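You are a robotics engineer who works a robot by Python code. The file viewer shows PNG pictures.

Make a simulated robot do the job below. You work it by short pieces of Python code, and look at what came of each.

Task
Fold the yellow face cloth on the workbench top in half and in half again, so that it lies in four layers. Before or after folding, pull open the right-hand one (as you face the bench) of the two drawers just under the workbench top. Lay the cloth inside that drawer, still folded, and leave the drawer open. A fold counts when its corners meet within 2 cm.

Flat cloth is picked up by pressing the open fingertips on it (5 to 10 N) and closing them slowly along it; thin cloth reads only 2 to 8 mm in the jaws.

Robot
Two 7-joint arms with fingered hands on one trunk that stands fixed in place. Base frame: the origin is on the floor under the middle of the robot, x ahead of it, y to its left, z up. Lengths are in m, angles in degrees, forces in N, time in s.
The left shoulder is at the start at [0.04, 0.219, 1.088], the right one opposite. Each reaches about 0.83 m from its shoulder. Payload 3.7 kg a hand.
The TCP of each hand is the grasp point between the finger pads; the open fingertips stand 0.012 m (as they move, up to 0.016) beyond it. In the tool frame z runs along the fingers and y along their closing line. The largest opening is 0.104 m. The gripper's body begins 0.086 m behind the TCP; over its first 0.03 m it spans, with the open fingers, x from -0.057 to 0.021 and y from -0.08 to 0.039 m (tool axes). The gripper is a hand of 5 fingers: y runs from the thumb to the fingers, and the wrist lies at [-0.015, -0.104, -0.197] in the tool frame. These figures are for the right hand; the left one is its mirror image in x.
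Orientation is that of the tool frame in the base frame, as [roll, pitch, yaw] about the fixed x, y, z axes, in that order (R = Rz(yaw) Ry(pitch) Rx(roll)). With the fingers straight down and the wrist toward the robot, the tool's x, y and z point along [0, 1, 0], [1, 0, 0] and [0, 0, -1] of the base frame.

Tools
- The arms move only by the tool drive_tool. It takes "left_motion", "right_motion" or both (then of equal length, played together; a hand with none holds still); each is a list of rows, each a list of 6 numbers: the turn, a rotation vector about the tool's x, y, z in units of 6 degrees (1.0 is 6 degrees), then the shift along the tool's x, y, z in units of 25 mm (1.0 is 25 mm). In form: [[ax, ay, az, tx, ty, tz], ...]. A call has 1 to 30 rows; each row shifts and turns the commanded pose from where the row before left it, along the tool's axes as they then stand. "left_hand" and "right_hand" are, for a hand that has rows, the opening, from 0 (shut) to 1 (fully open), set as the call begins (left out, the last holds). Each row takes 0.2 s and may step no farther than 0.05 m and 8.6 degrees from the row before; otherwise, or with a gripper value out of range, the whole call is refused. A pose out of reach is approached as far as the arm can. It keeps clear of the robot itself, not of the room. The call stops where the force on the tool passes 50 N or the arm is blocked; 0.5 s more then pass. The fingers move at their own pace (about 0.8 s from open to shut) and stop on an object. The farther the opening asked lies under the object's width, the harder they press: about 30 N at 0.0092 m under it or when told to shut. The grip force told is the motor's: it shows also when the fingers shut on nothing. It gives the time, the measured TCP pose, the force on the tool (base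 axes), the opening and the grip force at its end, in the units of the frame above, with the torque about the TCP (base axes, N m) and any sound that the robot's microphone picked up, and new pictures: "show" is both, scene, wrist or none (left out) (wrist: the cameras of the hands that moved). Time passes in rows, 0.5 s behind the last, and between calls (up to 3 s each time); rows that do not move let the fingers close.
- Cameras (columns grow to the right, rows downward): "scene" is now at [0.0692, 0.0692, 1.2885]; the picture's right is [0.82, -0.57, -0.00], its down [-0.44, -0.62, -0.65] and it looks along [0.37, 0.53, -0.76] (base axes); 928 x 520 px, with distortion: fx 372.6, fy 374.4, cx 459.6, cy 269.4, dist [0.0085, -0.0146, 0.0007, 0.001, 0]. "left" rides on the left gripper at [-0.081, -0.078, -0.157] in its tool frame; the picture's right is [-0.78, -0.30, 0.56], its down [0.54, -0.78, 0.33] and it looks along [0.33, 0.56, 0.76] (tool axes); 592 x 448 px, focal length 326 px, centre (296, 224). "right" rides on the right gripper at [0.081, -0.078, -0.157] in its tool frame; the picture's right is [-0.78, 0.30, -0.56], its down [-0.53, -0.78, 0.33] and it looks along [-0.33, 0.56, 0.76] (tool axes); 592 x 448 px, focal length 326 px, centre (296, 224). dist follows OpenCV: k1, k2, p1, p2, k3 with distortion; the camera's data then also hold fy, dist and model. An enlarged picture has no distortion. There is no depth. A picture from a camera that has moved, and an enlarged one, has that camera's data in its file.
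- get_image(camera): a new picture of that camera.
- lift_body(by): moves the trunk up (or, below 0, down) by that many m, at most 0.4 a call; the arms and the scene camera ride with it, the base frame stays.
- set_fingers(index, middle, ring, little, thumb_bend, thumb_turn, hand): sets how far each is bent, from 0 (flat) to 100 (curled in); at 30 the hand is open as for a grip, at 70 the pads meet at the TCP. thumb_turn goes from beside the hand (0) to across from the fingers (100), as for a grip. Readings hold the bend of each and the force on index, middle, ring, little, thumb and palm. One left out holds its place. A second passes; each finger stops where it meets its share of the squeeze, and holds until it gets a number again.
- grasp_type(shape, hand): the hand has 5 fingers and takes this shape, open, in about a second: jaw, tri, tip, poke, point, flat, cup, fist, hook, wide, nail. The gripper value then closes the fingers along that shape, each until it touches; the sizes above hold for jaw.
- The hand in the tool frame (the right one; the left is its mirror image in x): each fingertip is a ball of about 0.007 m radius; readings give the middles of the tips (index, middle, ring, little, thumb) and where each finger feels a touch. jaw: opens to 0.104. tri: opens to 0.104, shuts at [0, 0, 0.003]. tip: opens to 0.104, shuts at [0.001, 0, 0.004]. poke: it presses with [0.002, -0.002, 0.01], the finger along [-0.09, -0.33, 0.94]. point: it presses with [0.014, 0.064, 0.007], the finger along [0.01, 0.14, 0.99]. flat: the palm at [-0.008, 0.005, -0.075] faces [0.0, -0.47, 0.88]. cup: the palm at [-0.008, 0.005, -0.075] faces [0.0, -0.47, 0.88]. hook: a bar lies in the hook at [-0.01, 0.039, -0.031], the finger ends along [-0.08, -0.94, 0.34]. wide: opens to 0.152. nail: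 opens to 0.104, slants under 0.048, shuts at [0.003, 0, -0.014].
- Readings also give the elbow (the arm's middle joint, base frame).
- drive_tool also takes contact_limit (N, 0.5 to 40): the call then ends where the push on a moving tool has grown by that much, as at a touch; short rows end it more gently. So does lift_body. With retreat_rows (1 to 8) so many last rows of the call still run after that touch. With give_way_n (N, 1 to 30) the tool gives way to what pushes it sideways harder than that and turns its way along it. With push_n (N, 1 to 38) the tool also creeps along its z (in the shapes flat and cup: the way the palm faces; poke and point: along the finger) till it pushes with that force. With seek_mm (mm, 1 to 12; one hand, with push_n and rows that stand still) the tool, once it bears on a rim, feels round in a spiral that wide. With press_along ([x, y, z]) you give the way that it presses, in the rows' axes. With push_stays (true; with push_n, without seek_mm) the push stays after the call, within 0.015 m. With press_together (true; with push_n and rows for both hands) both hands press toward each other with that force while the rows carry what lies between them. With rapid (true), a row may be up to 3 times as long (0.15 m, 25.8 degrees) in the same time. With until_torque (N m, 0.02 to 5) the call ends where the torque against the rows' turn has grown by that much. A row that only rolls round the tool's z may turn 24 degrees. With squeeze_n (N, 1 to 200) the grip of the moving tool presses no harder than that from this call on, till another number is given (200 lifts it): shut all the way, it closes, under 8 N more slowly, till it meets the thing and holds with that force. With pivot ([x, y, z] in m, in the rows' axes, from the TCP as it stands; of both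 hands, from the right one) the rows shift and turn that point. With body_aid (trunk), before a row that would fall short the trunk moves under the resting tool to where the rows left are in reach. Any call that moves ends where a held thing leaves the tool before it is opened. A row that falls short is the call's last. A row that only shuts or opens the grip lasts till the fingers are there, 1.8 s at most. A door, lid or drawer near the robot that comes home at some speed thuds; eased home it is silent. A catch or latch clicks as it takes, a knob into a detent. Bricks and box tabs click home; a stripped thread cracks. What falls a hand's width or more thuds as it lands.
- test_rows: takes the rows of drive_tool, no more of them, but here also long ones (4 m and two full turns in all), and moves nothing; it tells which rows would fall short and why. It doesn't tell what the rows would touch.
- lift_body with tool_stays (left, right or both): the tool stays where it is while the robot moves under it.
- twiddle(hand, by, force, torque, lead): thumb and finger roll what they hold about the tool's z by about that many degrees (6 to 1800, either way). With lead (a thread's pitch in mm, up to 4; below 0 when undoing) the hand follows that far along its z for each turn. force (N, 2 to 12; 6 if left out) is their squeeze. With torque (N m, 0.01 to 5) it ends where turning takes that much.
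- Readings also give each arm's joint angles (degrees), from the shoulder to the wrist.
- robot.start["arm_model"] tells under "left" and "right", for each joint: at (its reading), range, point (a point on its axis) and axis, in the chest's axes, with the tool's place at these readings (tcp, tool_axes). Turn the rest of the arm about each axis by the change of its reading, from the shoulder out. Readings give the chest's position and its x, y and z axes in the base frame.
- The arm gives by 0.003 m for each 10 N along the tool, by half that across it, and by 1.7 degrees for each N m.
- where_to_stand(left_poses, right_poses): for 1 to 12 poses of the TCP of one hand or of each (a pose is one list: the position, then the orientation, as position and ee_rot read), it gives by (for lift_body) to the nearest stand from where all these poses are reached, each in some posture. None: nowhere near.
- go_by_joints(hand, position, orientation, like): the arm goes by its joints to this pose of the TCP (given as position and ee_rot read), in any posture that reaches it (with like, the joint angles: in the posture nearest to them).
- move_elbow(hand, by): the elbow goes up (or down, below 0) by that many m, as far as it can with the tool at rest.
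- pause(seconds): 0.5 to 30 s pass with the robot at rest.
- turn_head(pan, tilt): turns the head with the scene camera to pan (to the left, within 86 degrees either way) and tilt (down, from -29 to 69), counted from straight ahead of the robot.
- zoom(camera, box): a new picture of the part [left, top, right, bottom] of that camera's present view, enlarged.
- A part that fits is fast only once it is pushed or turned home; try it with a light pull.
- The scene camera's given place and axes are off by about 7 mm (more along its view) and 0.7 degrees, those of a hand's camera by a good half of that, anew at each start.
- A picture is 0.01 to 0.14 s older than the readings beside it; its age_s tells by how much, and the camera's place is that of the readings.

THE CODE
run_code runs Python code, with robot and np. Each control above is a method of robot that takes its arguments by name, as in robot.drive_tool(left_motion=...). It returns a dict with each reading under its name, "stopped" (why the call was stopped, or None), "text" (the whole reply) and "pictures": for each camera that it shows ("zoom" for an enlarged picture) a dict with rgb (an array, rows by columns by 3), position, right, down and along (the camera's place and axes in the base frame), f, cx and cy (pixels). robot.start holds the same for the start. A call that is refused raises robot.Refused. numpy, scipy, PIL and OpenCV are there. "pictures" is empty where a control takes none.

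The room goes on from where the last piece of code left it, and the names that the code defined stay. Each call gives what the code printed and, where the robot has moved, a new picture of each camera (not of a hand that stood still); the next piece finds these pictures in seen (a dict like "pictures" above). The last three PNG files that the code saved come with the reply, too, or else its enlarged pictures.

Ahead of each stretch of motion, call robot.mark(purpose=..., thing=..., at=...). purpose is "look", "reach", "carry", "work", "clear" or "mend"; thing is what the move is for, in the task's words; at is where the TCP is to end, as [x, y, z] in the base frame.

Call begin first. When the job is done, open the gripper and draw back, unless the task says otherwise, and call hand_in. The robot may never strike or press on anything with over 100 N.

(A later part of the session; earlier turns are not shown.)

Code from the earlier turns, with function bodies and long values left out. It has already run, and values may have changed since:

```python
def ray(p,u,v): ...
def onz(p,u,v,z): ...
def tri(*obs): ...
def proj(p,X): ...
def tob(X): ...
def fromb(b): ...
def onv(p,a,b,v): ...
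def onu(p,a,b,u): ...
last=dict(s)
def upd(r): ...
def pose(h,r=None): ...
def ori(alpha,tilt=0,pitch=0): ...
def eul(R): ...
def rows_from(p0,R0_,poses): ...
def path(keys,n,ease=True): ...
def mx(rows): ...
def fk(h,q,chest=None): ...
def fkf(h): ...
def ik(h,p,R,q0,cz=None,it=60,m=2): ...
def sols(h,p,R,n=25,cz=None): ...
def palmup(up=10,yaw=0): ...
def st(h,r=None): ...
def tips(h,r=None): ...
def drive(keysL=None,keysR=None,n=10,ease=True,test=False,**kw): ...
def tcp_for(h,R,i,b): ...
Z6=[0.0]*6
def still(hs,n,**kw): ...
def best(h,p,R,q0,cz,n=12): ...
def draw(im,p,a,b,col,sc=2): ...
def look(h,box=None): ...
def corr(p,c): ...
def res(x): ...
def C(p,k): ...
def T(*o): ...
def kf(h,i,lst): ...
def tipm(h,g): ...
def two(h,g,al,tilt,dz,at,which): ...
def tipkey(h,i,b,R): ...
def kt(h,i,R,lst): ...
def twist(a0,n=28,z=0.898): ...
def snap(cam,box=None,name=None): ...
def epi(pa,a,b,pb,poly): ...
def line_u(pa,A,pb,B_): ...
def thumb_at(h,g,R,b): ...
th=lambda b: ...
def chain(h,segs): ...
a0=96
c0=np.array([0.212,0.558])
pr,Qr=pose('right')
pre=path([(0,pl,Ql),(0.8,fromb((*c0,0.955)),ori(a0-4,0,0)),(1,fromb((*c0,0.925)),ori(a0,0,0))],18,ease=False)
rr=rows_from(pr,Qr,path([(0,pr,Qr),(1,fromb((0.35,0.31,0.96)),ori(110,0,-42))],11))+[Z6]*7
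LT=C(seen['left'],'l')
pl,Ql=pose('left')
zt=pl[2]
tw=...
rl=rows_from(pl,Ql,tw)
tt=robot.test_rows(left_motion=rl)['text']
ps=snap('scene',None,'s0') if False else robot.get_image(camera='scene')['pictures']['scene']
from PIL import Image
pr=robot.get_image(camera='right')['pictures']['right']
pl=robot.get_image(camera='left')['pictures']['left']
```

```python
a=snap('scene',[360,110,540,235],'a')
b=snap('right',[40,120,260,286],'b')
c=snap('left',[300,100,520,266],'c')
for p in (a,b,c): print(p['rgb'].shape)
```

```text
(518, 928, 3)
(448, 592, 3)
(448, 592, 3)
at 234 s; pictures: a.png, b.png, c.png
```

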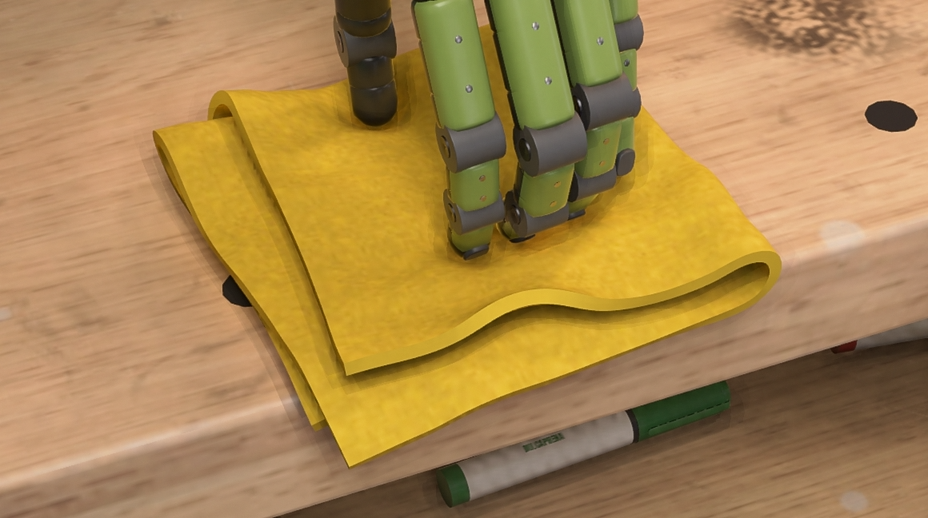

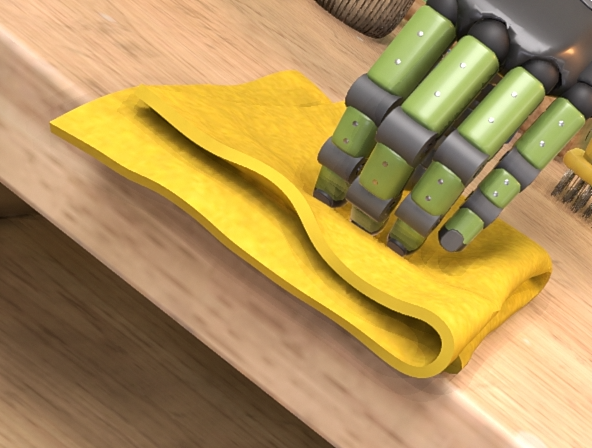

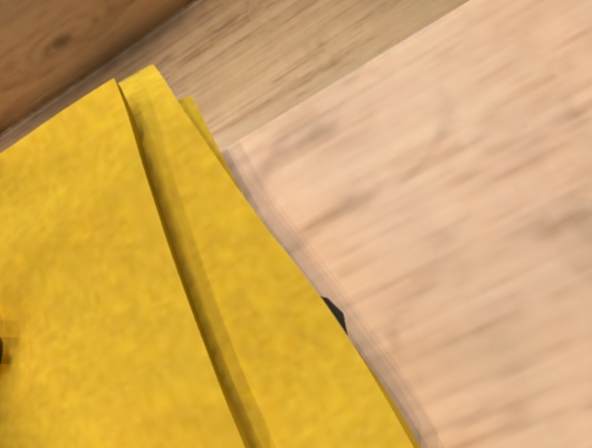

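```python
Bb=T((a,346,373),(c,116,79),(b,137,86));print('Bb',Bb)
Tb=T((a,349,464),(c,154,65),(b,50,123));print('Tb',Tb)
Ta=T((a,314,427),(c,190,97));print('Ta',Ta)
print(np.linalg.norm(Bb[0]-Tb[0]),np.linalg.norm(Ta[0]-Tb[0]),np.linalg.norm(Bb[0]-Ta[0]))
print('top tube',T((a,778,268),(b,450,355)))
for z in (0.884,0.888,0.892): print(z,tob(onz(b,458,372,z)))
print('far T',tob(onz(a,154,133,0.89)),'far B',tob(onz(a,215,95,0.90)))
```

```text
Bb (array([0.1393, 0.4112, 0.9016]), [0.0003, 0.0005, 0.0007])
Tb (array([0.1325, 0.3947, 0.8812]), [0.0007, 0.0009, 0.0011])
Ta (array([0.1276, 0.412 , 0.8832]), [0.0001, 0.0001])
0.027091204659782694 0.018052127800327916 0.021831773419345564
top tube (array([0.2793, 0.4078, 0.8973]), [0.0001, 0.0001])
0.884 [0.2816 0.43   0.884 ]
0.888 [0.2828 0.4214 0.888 ]
0.892 [0.2841 0.4128 0.892 ]
far T [0.1209 0.5601 0.89  ] far B [0.1436 0.5583 0.9   ]
at 234 s; pictures: none, as the robot has not moved
```

```python
RG=ori(92,0,-48)
pre=thumb_at('right',0.68,RG,(0.205,0.372,0.866))
print(pre)
pR,QR=pose('right');pL,QL=pose('left')
kL=[(0.25,(0.198,0.495,0.945),QL),(1,(0.09,0.56,1.01),ori(-35,15,0))]
kR=[(0.25,tob(pR),QR),(1,pre,RG)]
drive(keysL=kL,keysR=kR,n=16,test=True)
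```

```text
[0.2041 0.3988 0.8993]
every row is in reach
left fingertips at the last pose, as now bent (base frame): [[0.461, 0.295, 1.002], [0.477, 0.297, 1.008], [0.493, 0.298, 1.015], [0.505, 0.298, 1.031], [0.45, 0.37, 1.004]]
right fingertips at the last pose, as now bent (base frame): [[0.442, 0.164, 0.928], [0.455, 0.153, 0.928], [0.466, 0.139, 0.931], [0.469, 0.122, 0.938], [0.407, 0.117, 0.865]]
at 234 s; pictures: scene
```

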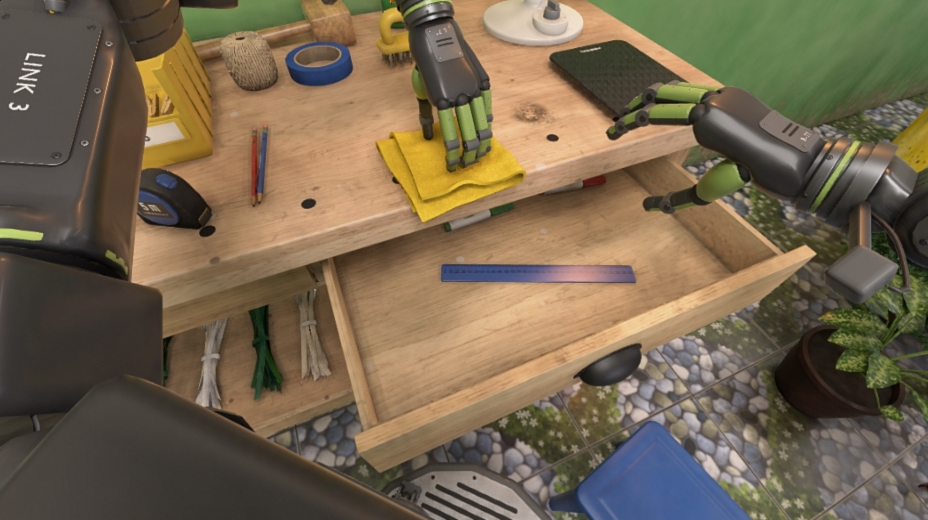

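```python
robot.mark(purpose='clear',thing='yellow face cloth',at=list(fromb((0.09,0.56,1.01))))
drive(keysL=kL,n=13)
a=snap('scene',[360,110,540,235],'a')
b=snap('right',[40,120,260,286],'b')
c=snap('left',None,'c')
```

```text
left t 235.3 stop stopped in row 4 (left hand): the held thing left the tool; the commanded pose is now the measured one P [0.2013 0.4949 0.925 ] z [ 0.   -0.01 -1.  ] y [ 0.08 -1.    0.01] F [ 0.9  0.4 -0.2] gap 0.0621 gf 0.0 ff [0.1, 0.0, 0.0, 0.0, 0.0, 0.1] q [ -66.  146.   60.   64.  151.  -96. -107.] chest 1.0352
["left joints allow a turn about the tool's z of: [0.0, -100.0]", 'stopped in row 4 (left hand): the held thing left the tool; the commanded pose is now the measured one']
at 235 s; pictures: scene, left, a.png, b.png, c.png
```

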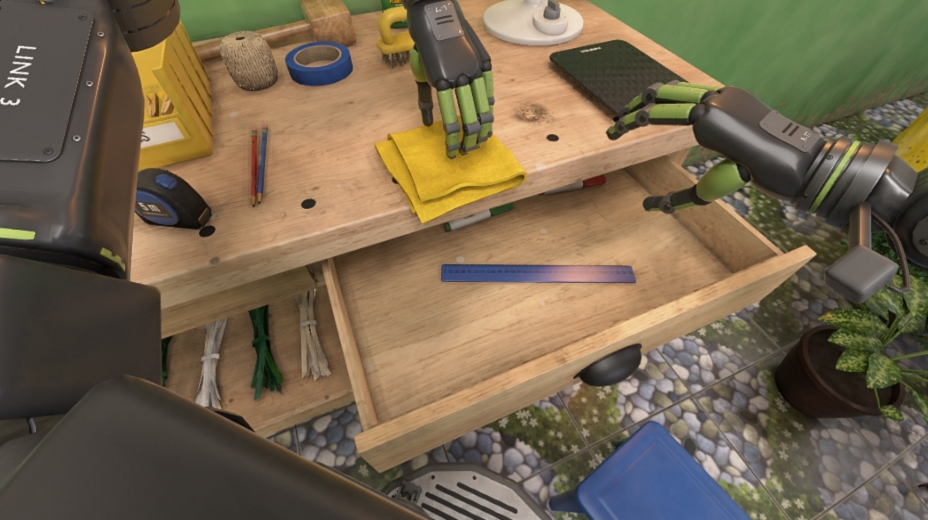

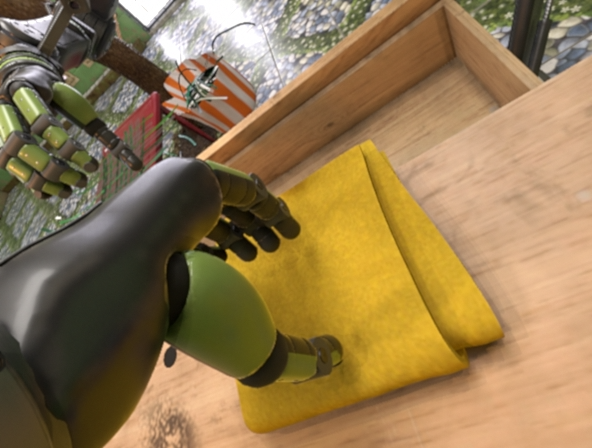

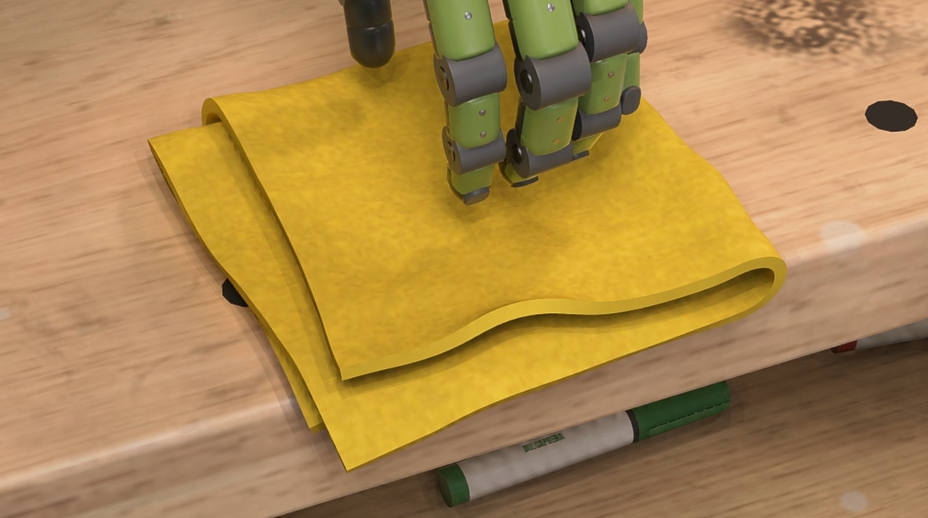

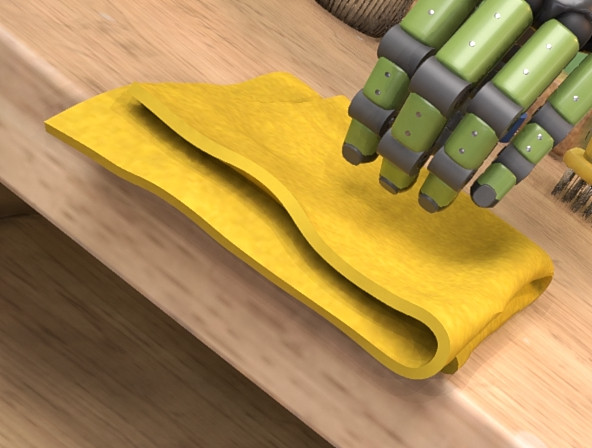

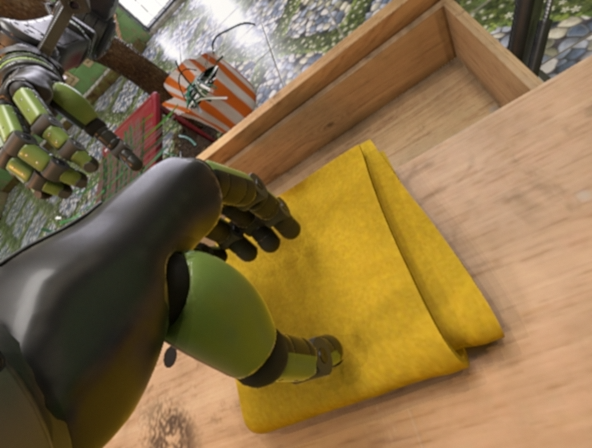

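```python
drive(keysL=[(0.15,(0.195,0.497,0.95),QL),(1,(0.09,0.56,1.01),ori(-35,15,0))],n=12)
a=snap('scene',[360,110,540,235],'a')
b=snap('right',[40,120,260,286],'b')
pl=snap('left',None,None)
q=proj(pl,fromb((0.19,0.47,0.89)));print(q)
c=snap('left',[q[0]-120,q[1]-90,q[0]+120,q[1]+90],'c')
```

```text
left t 238.2 stop None P [0.0873 0.5599 1.0111] z [ 0.15  0.21 -0.97] y [ 0.82 -0.57 -0.  ] F [-0.7 -1.3 -0.1] gap 0.0621 gf 0.1 ff [0.1, 0.0, 0.0, 0.1, 0.1, 0.1] q [-36. 112.  51.  92. 135. -72. -67.] chest 1.0358
["left joints allow a turn about the tool's z of: [120.0, -210.0]"]
[353.8973 167.7572]
at 238 s; pictures: scene, left, a.png, b.png, c.png
```

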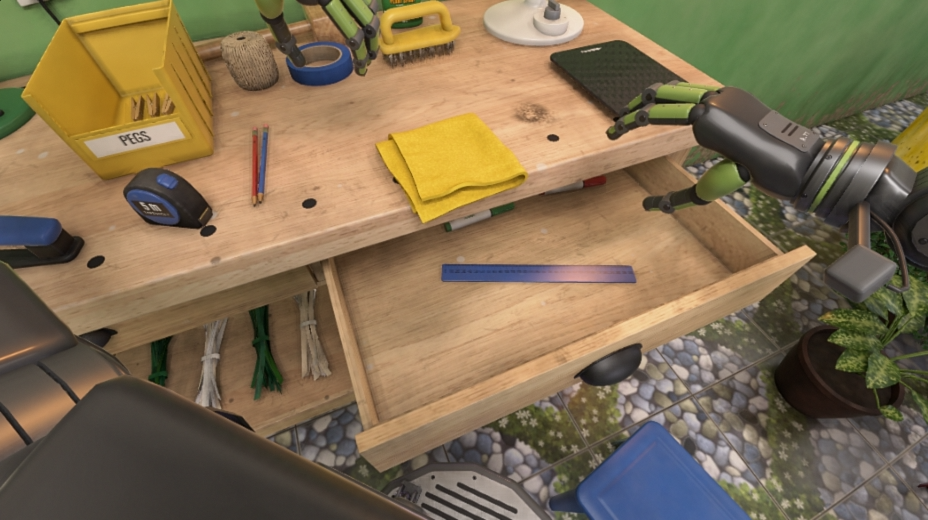

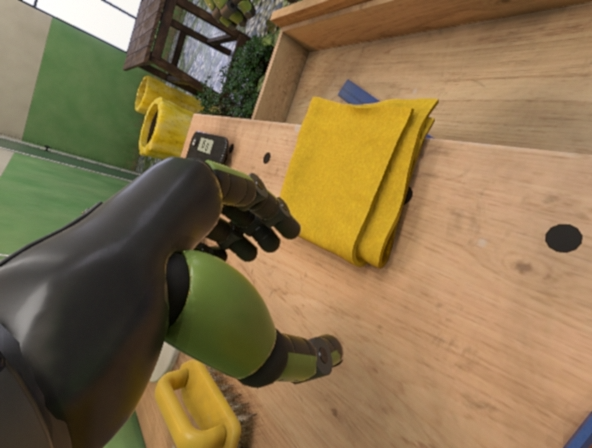

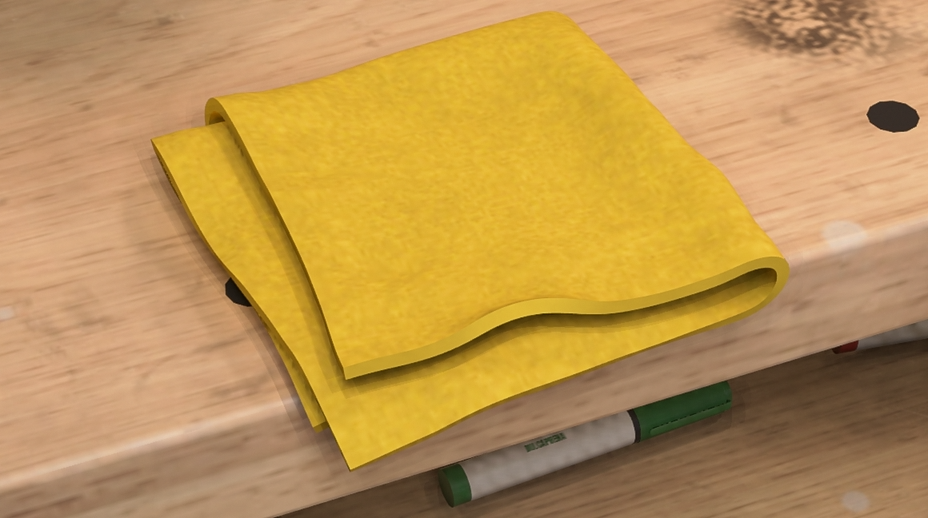

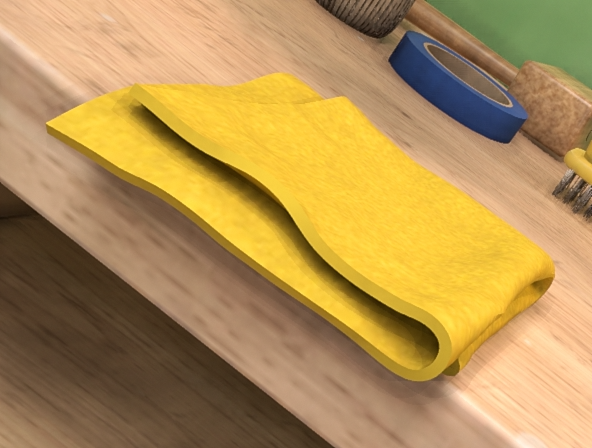

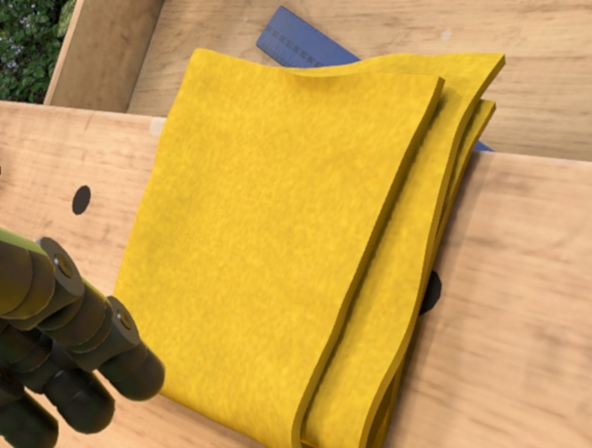

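```python
Bb=T((a,343,368),(c,440,75),(b,137,84));print('Bb',Bb)
Tb=T((a,349,464),(c,502,53),(b,47,123));print('Tb',Tb)
Ta=T((a,314,425),(c,493,100));print('Ta',Ta)
def match_curve(p1,pts,p2,curve):
    cv=np.array(curve,float);t=np.linspace(0,len(cv)-1,600)
    cv=np.c_[np.interp(t,np.arange(len(cv)),cv[:,0]),np.interp(t,np.arange(len(cv)),cv[:,1])]
    for x,y in pts:
        best=min(((max(e),X) for X,e in (T((p1,x,y),(p2,*q)) for q in cv[::2])),key=lambda k:k[0])
        print((x,y),best[1].round(4),round(best[0],4))
print('Tb edge (lower rim)')
match_curve(a,[(420,437),(480,410),(550,387),(620,362),(700,335),(750,318)],b,[(47,131),(100,163),(160,197),(215,243),(280,289),(340,331),(390,371),(415,381),(440,374)])
print('Bb edge (lower rim)')
match_curve(a,[(420,359),(480,332),(540,313),(620,313),(700,292),(750,272)],b,[(131,94),(170,128),(225,163),(265,188),(292,220),(315,254),(350,282),(400,310),(430,325),(438,345)])
print('top tube',T((a,789,272),(b,452,352)))
print('lower tube',[tob(onz(b,457,374,z)).round(4) for z in (0.884,0.888)])
print('far T',tob(onz(a,152,141,0.89)),'far B',tob(onz(a,212,99,0.90)),'far right',tob(onz(a,560,12,0.90)))
```

```text
Bb (array([0.1384, 0.4123, 0.9022]), [0.0007, 0.0006, 0.0008])
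Tb (array([0.1324, 0.395 , 0.8808]), [0.001, 0.0006, 0.0009])
Ta (array([0.1272, 0.4125, 0.8838]), [0.0003, 0.0003])
Tb edge (lower rim)
(420, 437) [0.1559 0.4007 0.8783] 0.0
(480, 410) [0.1761 0.4027 0.8799] 0.0
(550, 387) [0.2003 0.4049 0.8785] 0.0
(620, 362) [0.2241 0.4052 0.8799] 0.0001
(700, 335) [0.2518 0.4053 0.8812] 0.0001
(750, 318) [0.2695 0.4054 0.8821] 0.0
Bb edge (lower rim)
(420, 359) [0.1612 0.4122 0.8976] 0.0001
(480, 332) [0.1816 0.4154 0.8986] 0.0
(540, 313) [0.2023 0.4182 0.8965] 0.0
(620, 313) [0.2259 0.411  0.8945] 0.0
(700, 292) [0.2499 0.4055 0.899 ] 0.0
(750, 272) [0.2657 0.404  0.9028] 0.0
top tube (array([0.2792, 0.4027, 0.9005]), [0.0009, 0.0009])
lower tube [array([0.2814, 0.4291, 0.884 ]), array([0.2826, 0.4206, 0.888 ])]
far T [0.1182 0.5561 0.89  ] far B [0.1411 0.5566 0.9   ] far right [0.2721 0.5593 0.9   ]
at 238 s; pictures: none, as the robot has not moved
```

```python
pre=thumb_at('right',0.68,RG,(0.228,0.378,0.862))
robot.mark(purpose='reach',thing='yellow face cloth',at=list(fromb(pre)))
drive(keysR=[(1,pre,RG)],n=8)
print(tips('right'),last['right_elbow'] if 'right_elbow' in last else [k for k in last])
pr=snap('right',None,None)
q=proj(pr,fromb((0.2,0.41,0.885)));print(q)
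b=snap('right',[q[0]-130,q[1]-100,q[0]+130,q[1]+96],'b')
```

```text
right t 240.9 stop None P [0.2287 0.4052 0.8949] z [-0.03  0.74 -0.67] y [-0.02  0.67  0.74] F [-1.1  0.3 -0.5] gap 0.0712 gf 0.1 ff [0.0, 0.1, 0.0, 0.0, 0.0, 0.0] q [ 40.  16. -57. 122.   6. -48.  37.] chest 1.0357
["right joints allow a turn about the tool's z of: [40.0, -150.0]"]
[[0.2213 0.4368 0.9231]
 [0.2391 0.4371 0.9226]
 [0.2556 0.4349 0.9264]
 [0.2703 0.4253 0.9328]
 [0.2297 0.378  0.8598]] [0.2445, -0.2897, 0.8021]
[249.3526 270.8094]
at 241 s; pictures: scene, right, b.png
```

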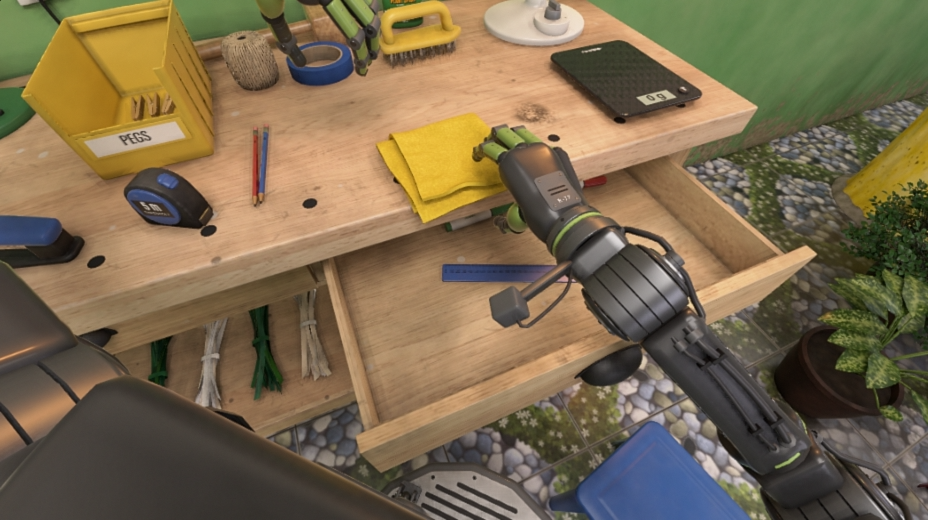

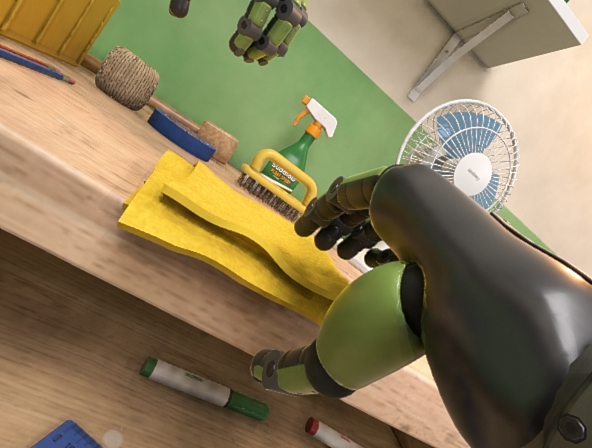

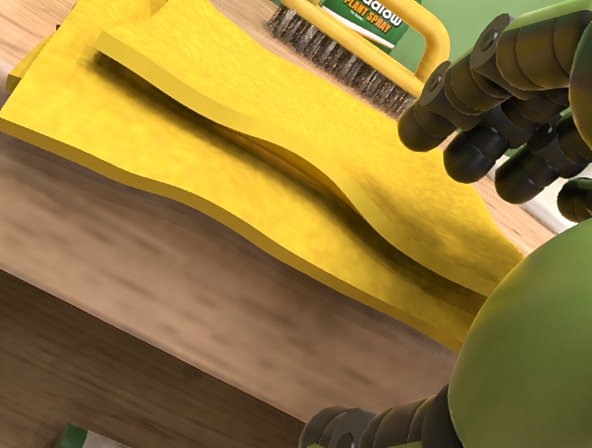

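```python
p1=tcp_for('right',RG,4,(0.231,0.4085,0.863))
p2=tcp_for('right',RG,4,(0.231,0.4105,0.878))
p3=tcp_for('right',RG,4,(0.231,0.4135,0.892))
rows=chain('right',[(p1,RG,5),(p2,RG,3),(p3,RG,3)])
r=upd(robot.drive_tool(right_motion=rows,contact_limit=4));st('right');print(tips('right'))
pr=snap('right',None,None)
q=proj(pr,fromb((0.2,0.41,0.895)));print(q)
b=snap('right',[q[0]-130,q[1]-100,q[0]+130,q[1]+96],'b')
a=snap('scene',[360,110,540,235],'a')
```

```text
right t 243.8 stop None P [0.2292 0.4395 0.9271] z [-0.02  0.74 -0.67] y [-0.03  0.67  0.74] F [ 0.1 -0.5 -0.2] gap 0.0712 gf 0.0 ff [0.0, 0.1, 0.0, 0.1, 0.0, 0.0] q [ 47.  11. -56. 116.   9. -50.  37.] chest 1.0359
[[0.2217 0.4709 0.9553]
 [0.2395 0.4712 0.9549]
 [0.2559 0.4689 0.9588]
 [0.2705 0.4593 0.9653]
 [0.2303 0.4124 0.8919]]
[222.2857 336.4804]
at 244 s; pictures: scene, right, b.png, a.png
```

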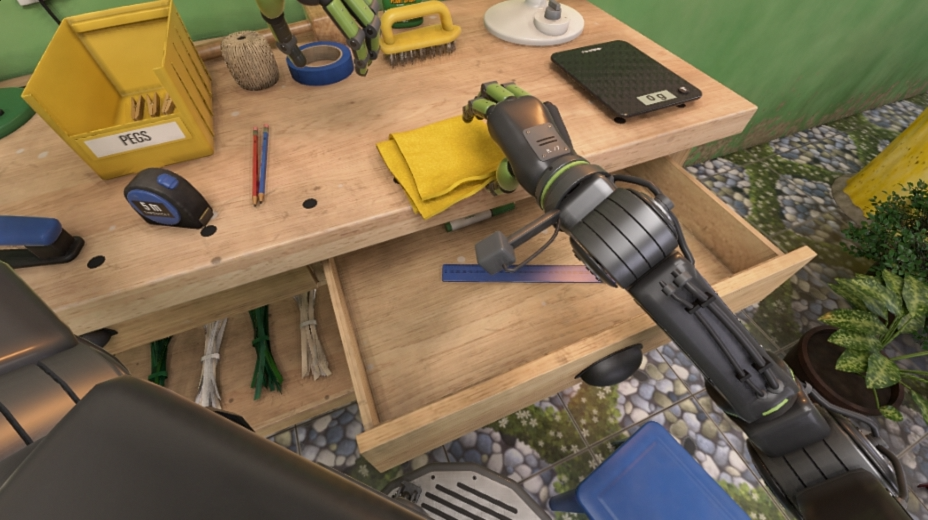

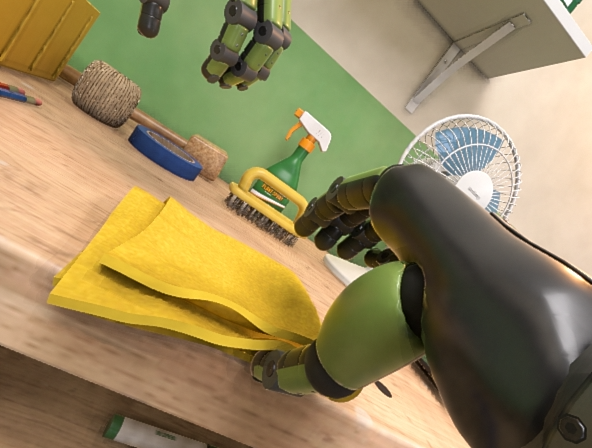

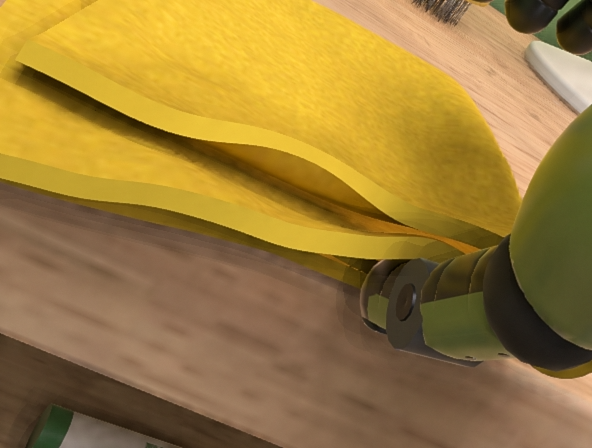

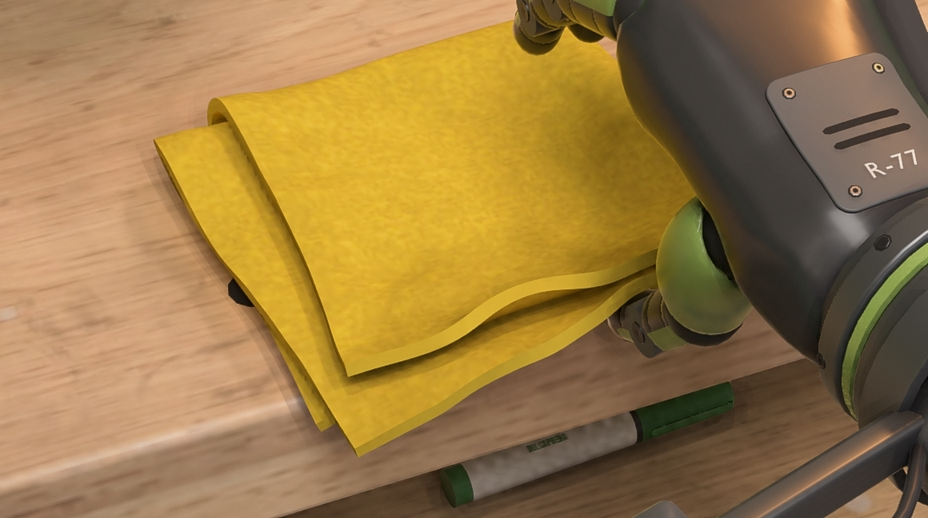

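```python
p1=tcp_for('right',RG,4,(0.2305,0.4165,0.903))
p2=tcp_for('right',RG,4,(0.2305,0.430,0.906))
rows=chain('right',[(p1,RG,2),(p2,RG,3)])
r=upd(robot.drive_tool(right_motion=rows,contact_limit=4));st('right');print(tips('right'))
pr=snap('right',None,None)
q=proj(pr,fromb((0.2,0.42,0.905)));print(q)
b=snap('right',[q[0]-130,448-196,q[0]+130,448],'b')
a=snap('scene',[360,110,540,235],'a')
```

```text
right t 245.3 stop None P [0.2297 0.4569 0.9418] z [-0.03  0.74 -0.67] y [-0.02  0.67  0.75] F [-0.5  0.1 -0.6] gap 0.0712 gf 0.0 ff [0.0, 0.0, 0.1, 0.0, 0.0, 0.0] q [ 50.   9. -56. 112.  11. -50.  36.] chest 1.0358
[[0.2225 0.4882 0.9702]
 [0.2403 0.4885 0.9696]
 [0.2568 0.4862 0.9734]
 [0.2714 0.4766 0.9797]
 [0.2305 0.4299 0.9065]]
[213.7861 356.7973]
at 246 s; pictures: scene, right, b.png, a.png
```

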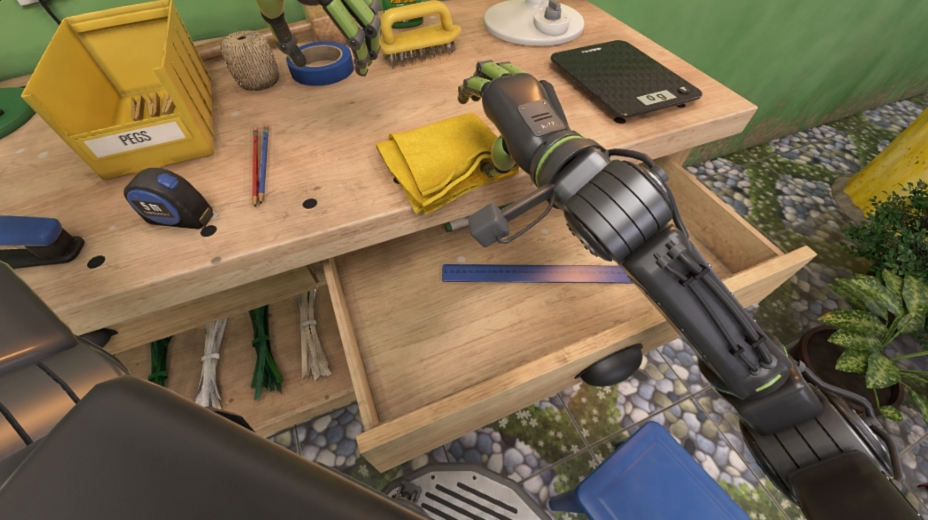

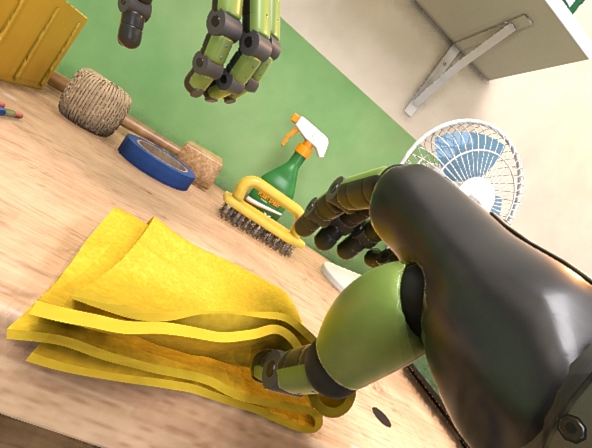

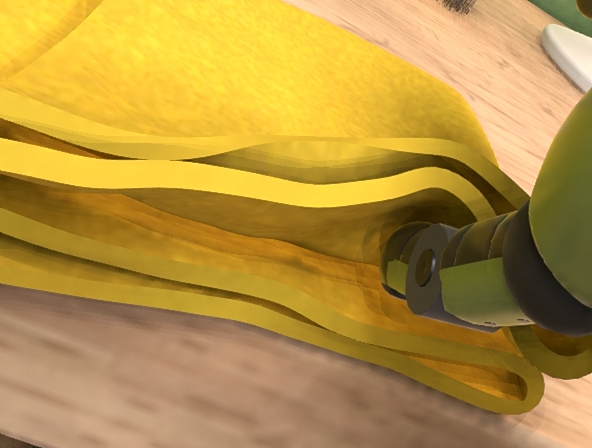

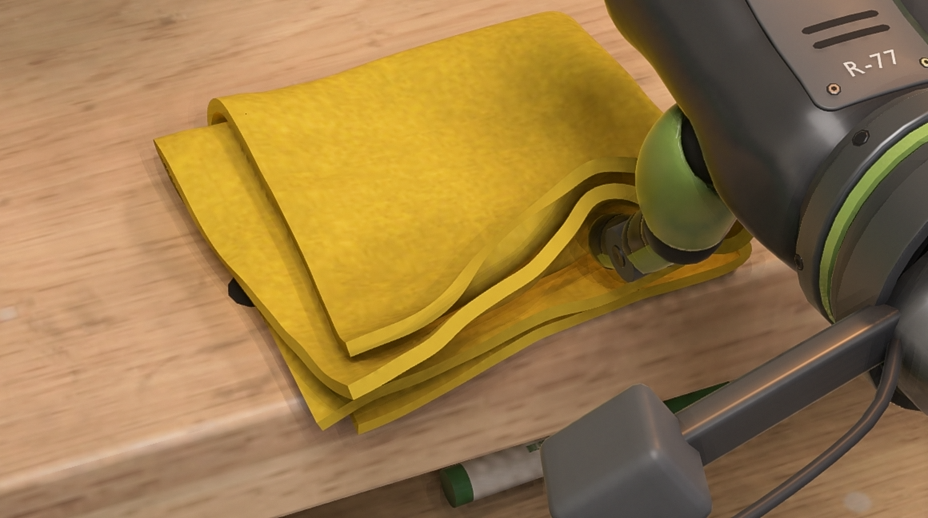

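```python
full=snap('right',[0,250,262,448],'b2')
r2=snap('right',None,None)
print('Ba',T((a,358,430),(r2,27,360)))
print('Ta',T((a,320,426),(r2,7,336)))
print('Tb',T((a,351,392),(r2,31,310)))
print('Bb',T((a,350,350),(r2,74,298)))
print('Ba edge')
match_curve(a,[(420,408),(480,375),(560,330),(640,299),(700,283),(745,266)],b,[(0,283),(100,302),(240,322),(330,350),(420,380),(480,409),(520,412),(545,385)])
print('Tb edge top')
match_curve(a,[(540,262),(580,210),(620,184)],b,[(100,160),(200,170),(320,186),(400,175),(450,167),(490,205)])
```

```text
Ba (array([0.1389, 0.4112, 0.878 ]), [0.0004, 0.0004])
Ta (array([0.1283, 0.4147, 0.8807]), [0.0002, 0.0002])
Tb (array([0.1339, 0.3968, 0.9081]), [0.0005, 0.0005])
Bb (array([0.1402, 0.4164, 0.9049]), [0.0006, 0.0006])
Ba edge
(420, 408) [0.1585 0.4101 0.8812] 0.0
(480, 375) [0.18   0.4149 0.8825] 0.0001
(560, 330) [0.2123 0.4272 0.8794] 0.0001
(640, 299) [0.242  0.4303 0.8797] 0.0
(700, 283) [0.262  0.4275 0.8819] 0.0
(745, 266) [0.2817 0.4349 0.8782] 0.0014
Tb edge top
(540, 262) [0.1964 0.409  0.9252] 0.0
(580, 210) [0.2137 0.42   0.9301] 0.0
(620, 184) [0.232  0.4311 0.9261] 0.0
at 246 s; pictures: b2.png
```

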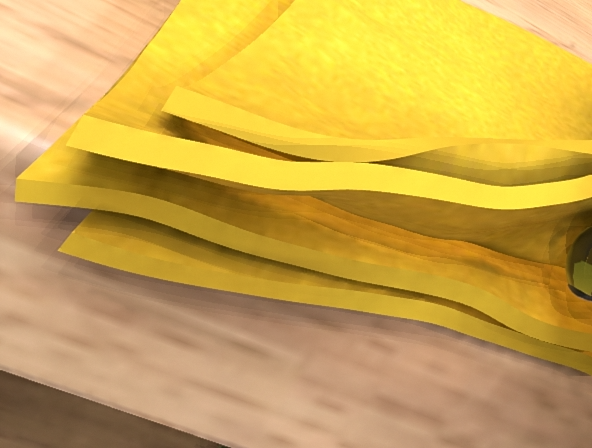

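```python
p=tob(pose('right')[0])
robot.mark(purpose='work',thing='yellow face cloth',at=list(fromb((0.23,0.432,0.91))))
tgt=p+np.array([0,-0.021,-0.022])
rows=chain('right',[(tgt,RG,7),(tgt,RG,2)])
r=upd(robot.drive_tool(right_motion=rows,right_hand=0,squeeze_n=7.5));st('right')
still(['right'],2,right_hand=0,squeeze_n=7.5)
print(tips('right'))
b=snap('right',[60,140,400,396],'b')
a=snap('scene',[360,100,540,225],'a')
```

```text
right t 248.0 stop None P [0.2301 0.4363 0.92  ] z [-0.04  0.74 -0.67] y [-0.03  0.67  0.75] F [ 0.3 -0.3  0.5] gap 0.013 gf 0.0 ff [0.1, 0.0, 0.0, 0.0, 0.0, 0.1] q [ 46.  12. -56. 116.   9. -48.  36.] chest 1.0359
right t 249.0 stop None P [0.2301 0.4363 0.9201] z [-0.03  0.74 -0.67] y [-0.02  0.67  0.75] F [ 0.1  0.1 -0.1] gap 0.0 gf 7.4 ff [0.0, 0.0, 0.0, 0.0, 0.0, 0.1] q [ 46.  12. -56. 116.   9. -48.  36.] chest 1.0359
[[0.2243 0.44   0.9185]
 [0.2423 0.4399 0.9183]
 [0.2568 0.4377 0.9204]
 [0.2727 0.4572 0.9602]
 [0.2304 0.4293 0.9067]]
at 249 s; pictures: scene, right, b.png, a.png
```

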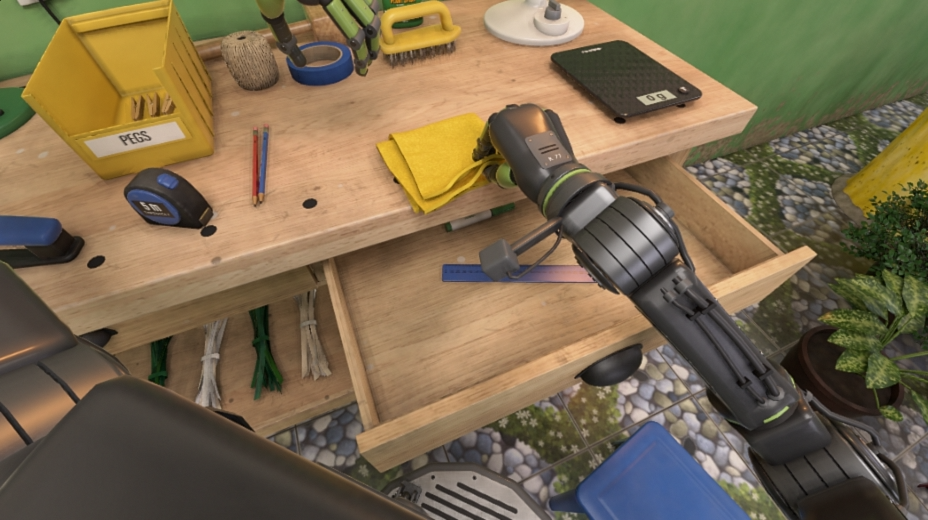

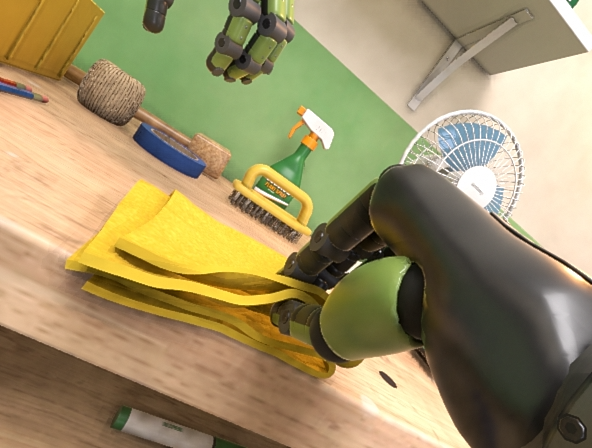

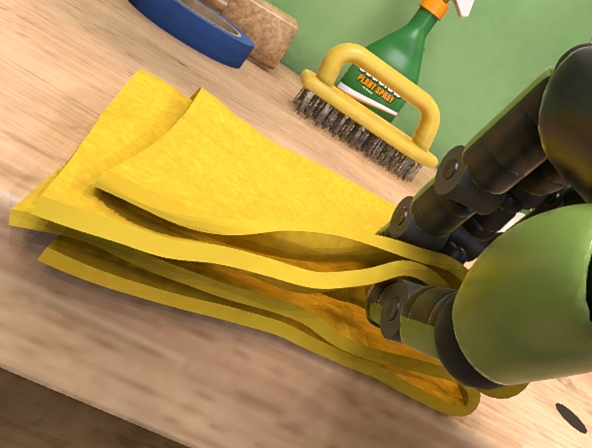

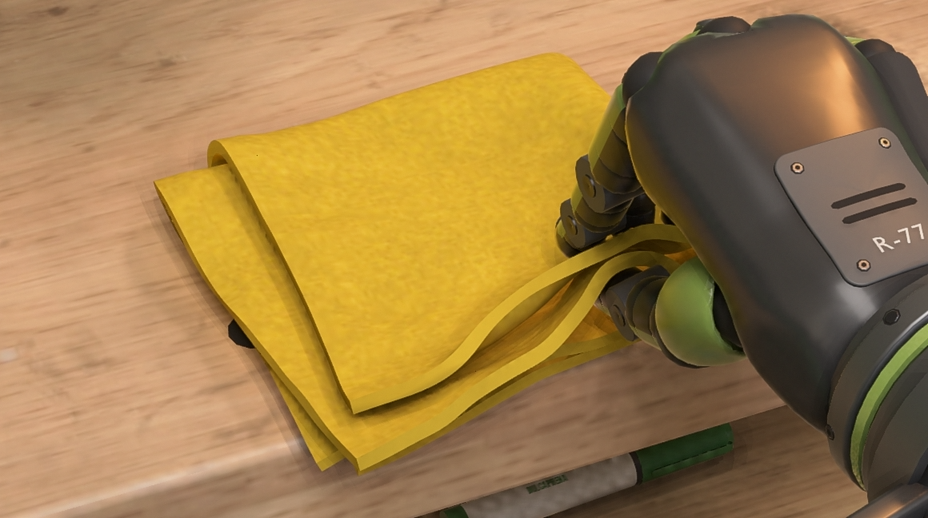

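```python
drive(keysR=[(0.5,(0.23,0.452,0.952),RG),(1,(0.23,0.482,0.975),RG)],n=8)
b=snap('right',None,'b')
a=snap('scene',[360,80,560,220],'a')
pl=snap('left',None,None)
q=proj(pl,fromb((0.19,0.48,0.91)))
c=snap('left',[q[0]-130,q[1]-98,q[0]+130,q[1]+98],'c')
```

```text
right t 251.3 stop None P [0.2292 0.4834 0.9749] z [-0.02  0.74 -0.67] y [-0.03  0.67  0.74] F [-0.6 -0.6  0.5] gap 0.0 gf 7.3 ff [0.0, 0.0, 0.1, 0.0, 0.0, 0.0] q [ 56.   5. -55. 107.  15. -52.  36.] chest 1.0358
["right joints allow a turn about the tool's z of: [40.0, -40.0]"]
at 251 s; pictures: scene, right, b.png, a.png, c.png
```

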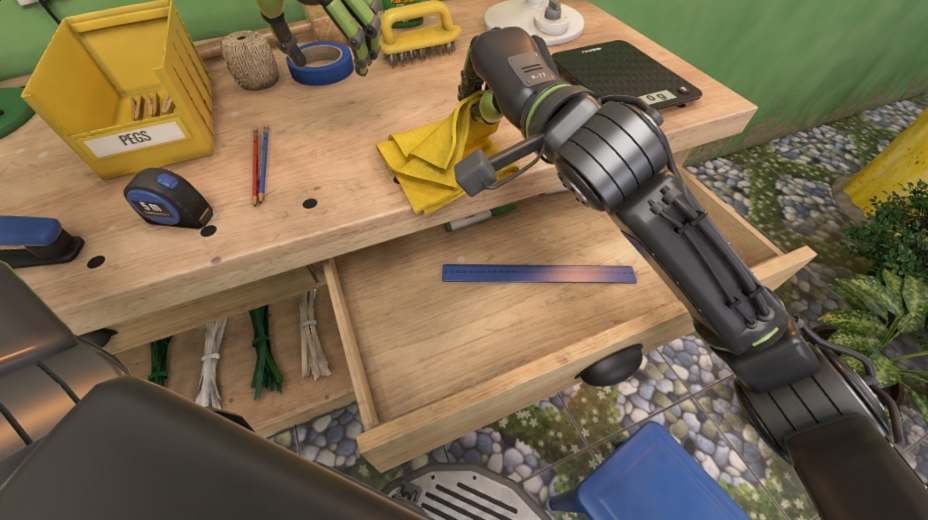

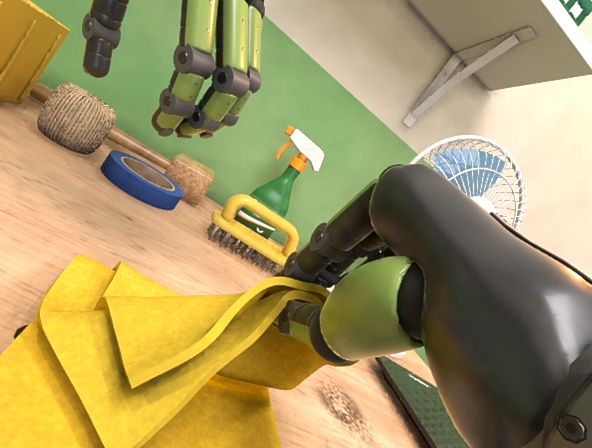

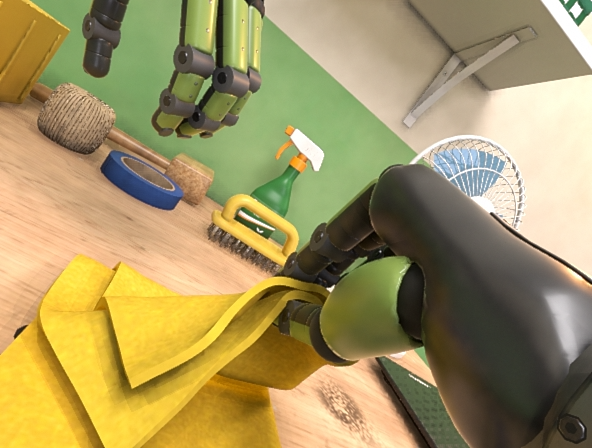

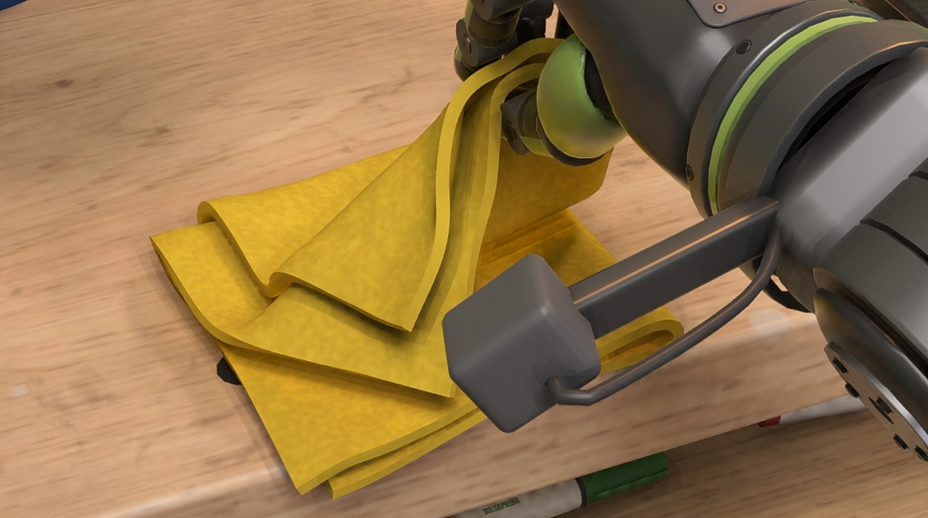

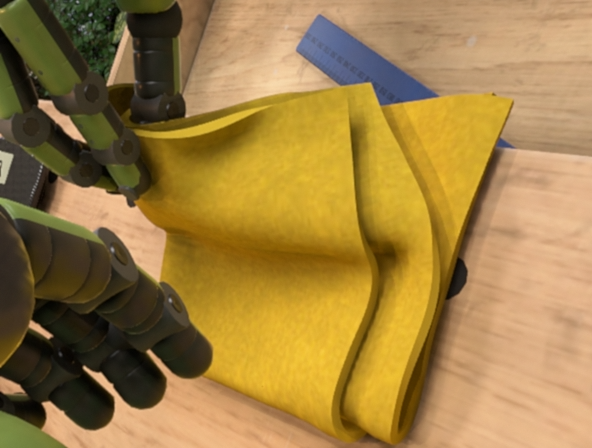

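```python
print('Tb',T((a,452,395),(c,371,84)),'Bb',T((a,411,329),(c,349,97)))
drive(keysR=[(1,(0.226,0.449,0.945),RG)],n=5)
a=snap('scene',[360,100,540,225],'a')
c=snap('left',[q[0]-130,q[1]-98,q[0]+130,q[1]+98],'c')
```

```text
Tb (array([0.1838, 0.4153, 0.9029]), [0.0006, 0.0006]) Bb (array([0.1747, 0.4285, 0.9224]), [0.0011, 0.0011])
right t 252.6 stop None P [0.2251 0.4476 0.9445] z [-0.02  0.74 -0.67] y [-0.02  0.67  0.74] F [ 0.8  0.1 -0.1] gap 0.0 gf 7.2 ff [0.0, 0.0, 0.0, 0.0, 0.0, 0.0] q [ 50.   9. -56. 114.  11. -52.  37.] chest 1.0358
["right joints allow a turn about the tool's z of: [40.0, -50.0]"]
at 253 s; pictures: scene, right, a.png, c.png
```

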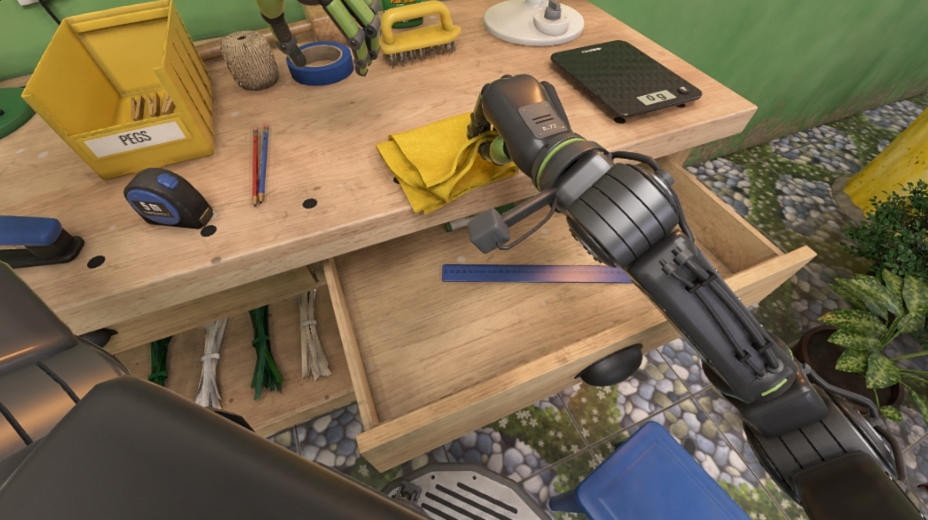

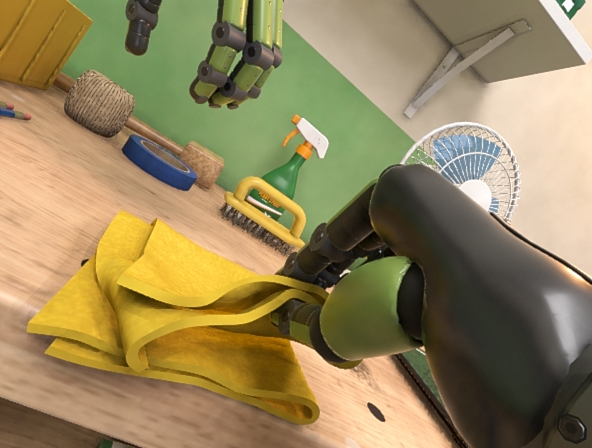

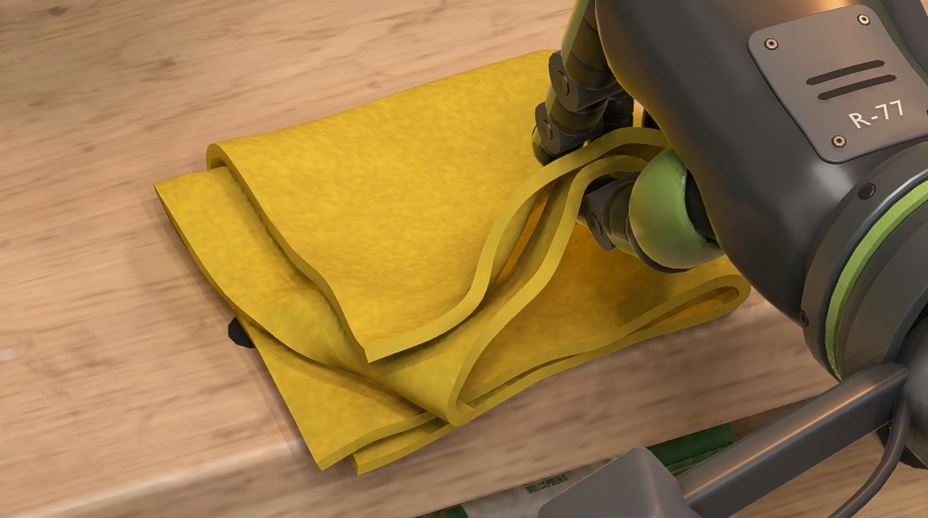

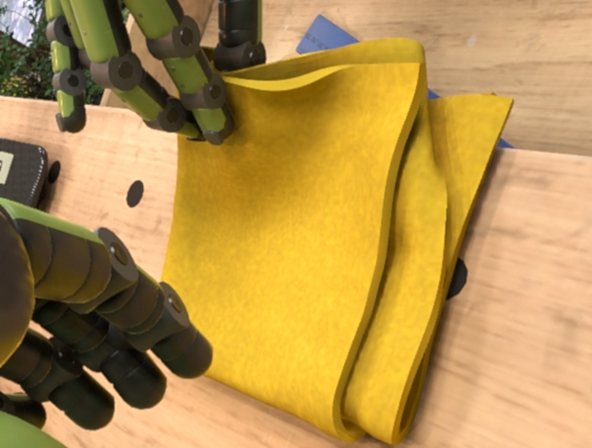

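```python
robot.mark(purpose='mend',thing='yellow face cloth',at=list(fromb((0.232,0.442,0.968))))
drive(keysR=[(1,(0.232,0.442,0.968),RG)],n=4)
a=snap('scene',[360,100,540,225],'a')
c=snap('left',[q[0]-130,q[1]-98,q[0]+130,q[1]+98],'c')
```

```text
right t 253.8 stop None P [0.235  0.4422 0.9683] z [-0.03  0.74 -0.67] y [-0.02  0.67  0.74] F [-0.1 -0.1 -0.3] gap 0.0 gf 7.5 ff [0.0, 0.0, 0.1, 0.1, 0.1, 0.0] q [ 53.  10. -54. 116.  14. -55.  36.] chest 1.0358
["right joints allow a turn about the tool's z of: [50.0, -40.0]"]
at 254 s; pictures: scene, right, a.png, c.png
```

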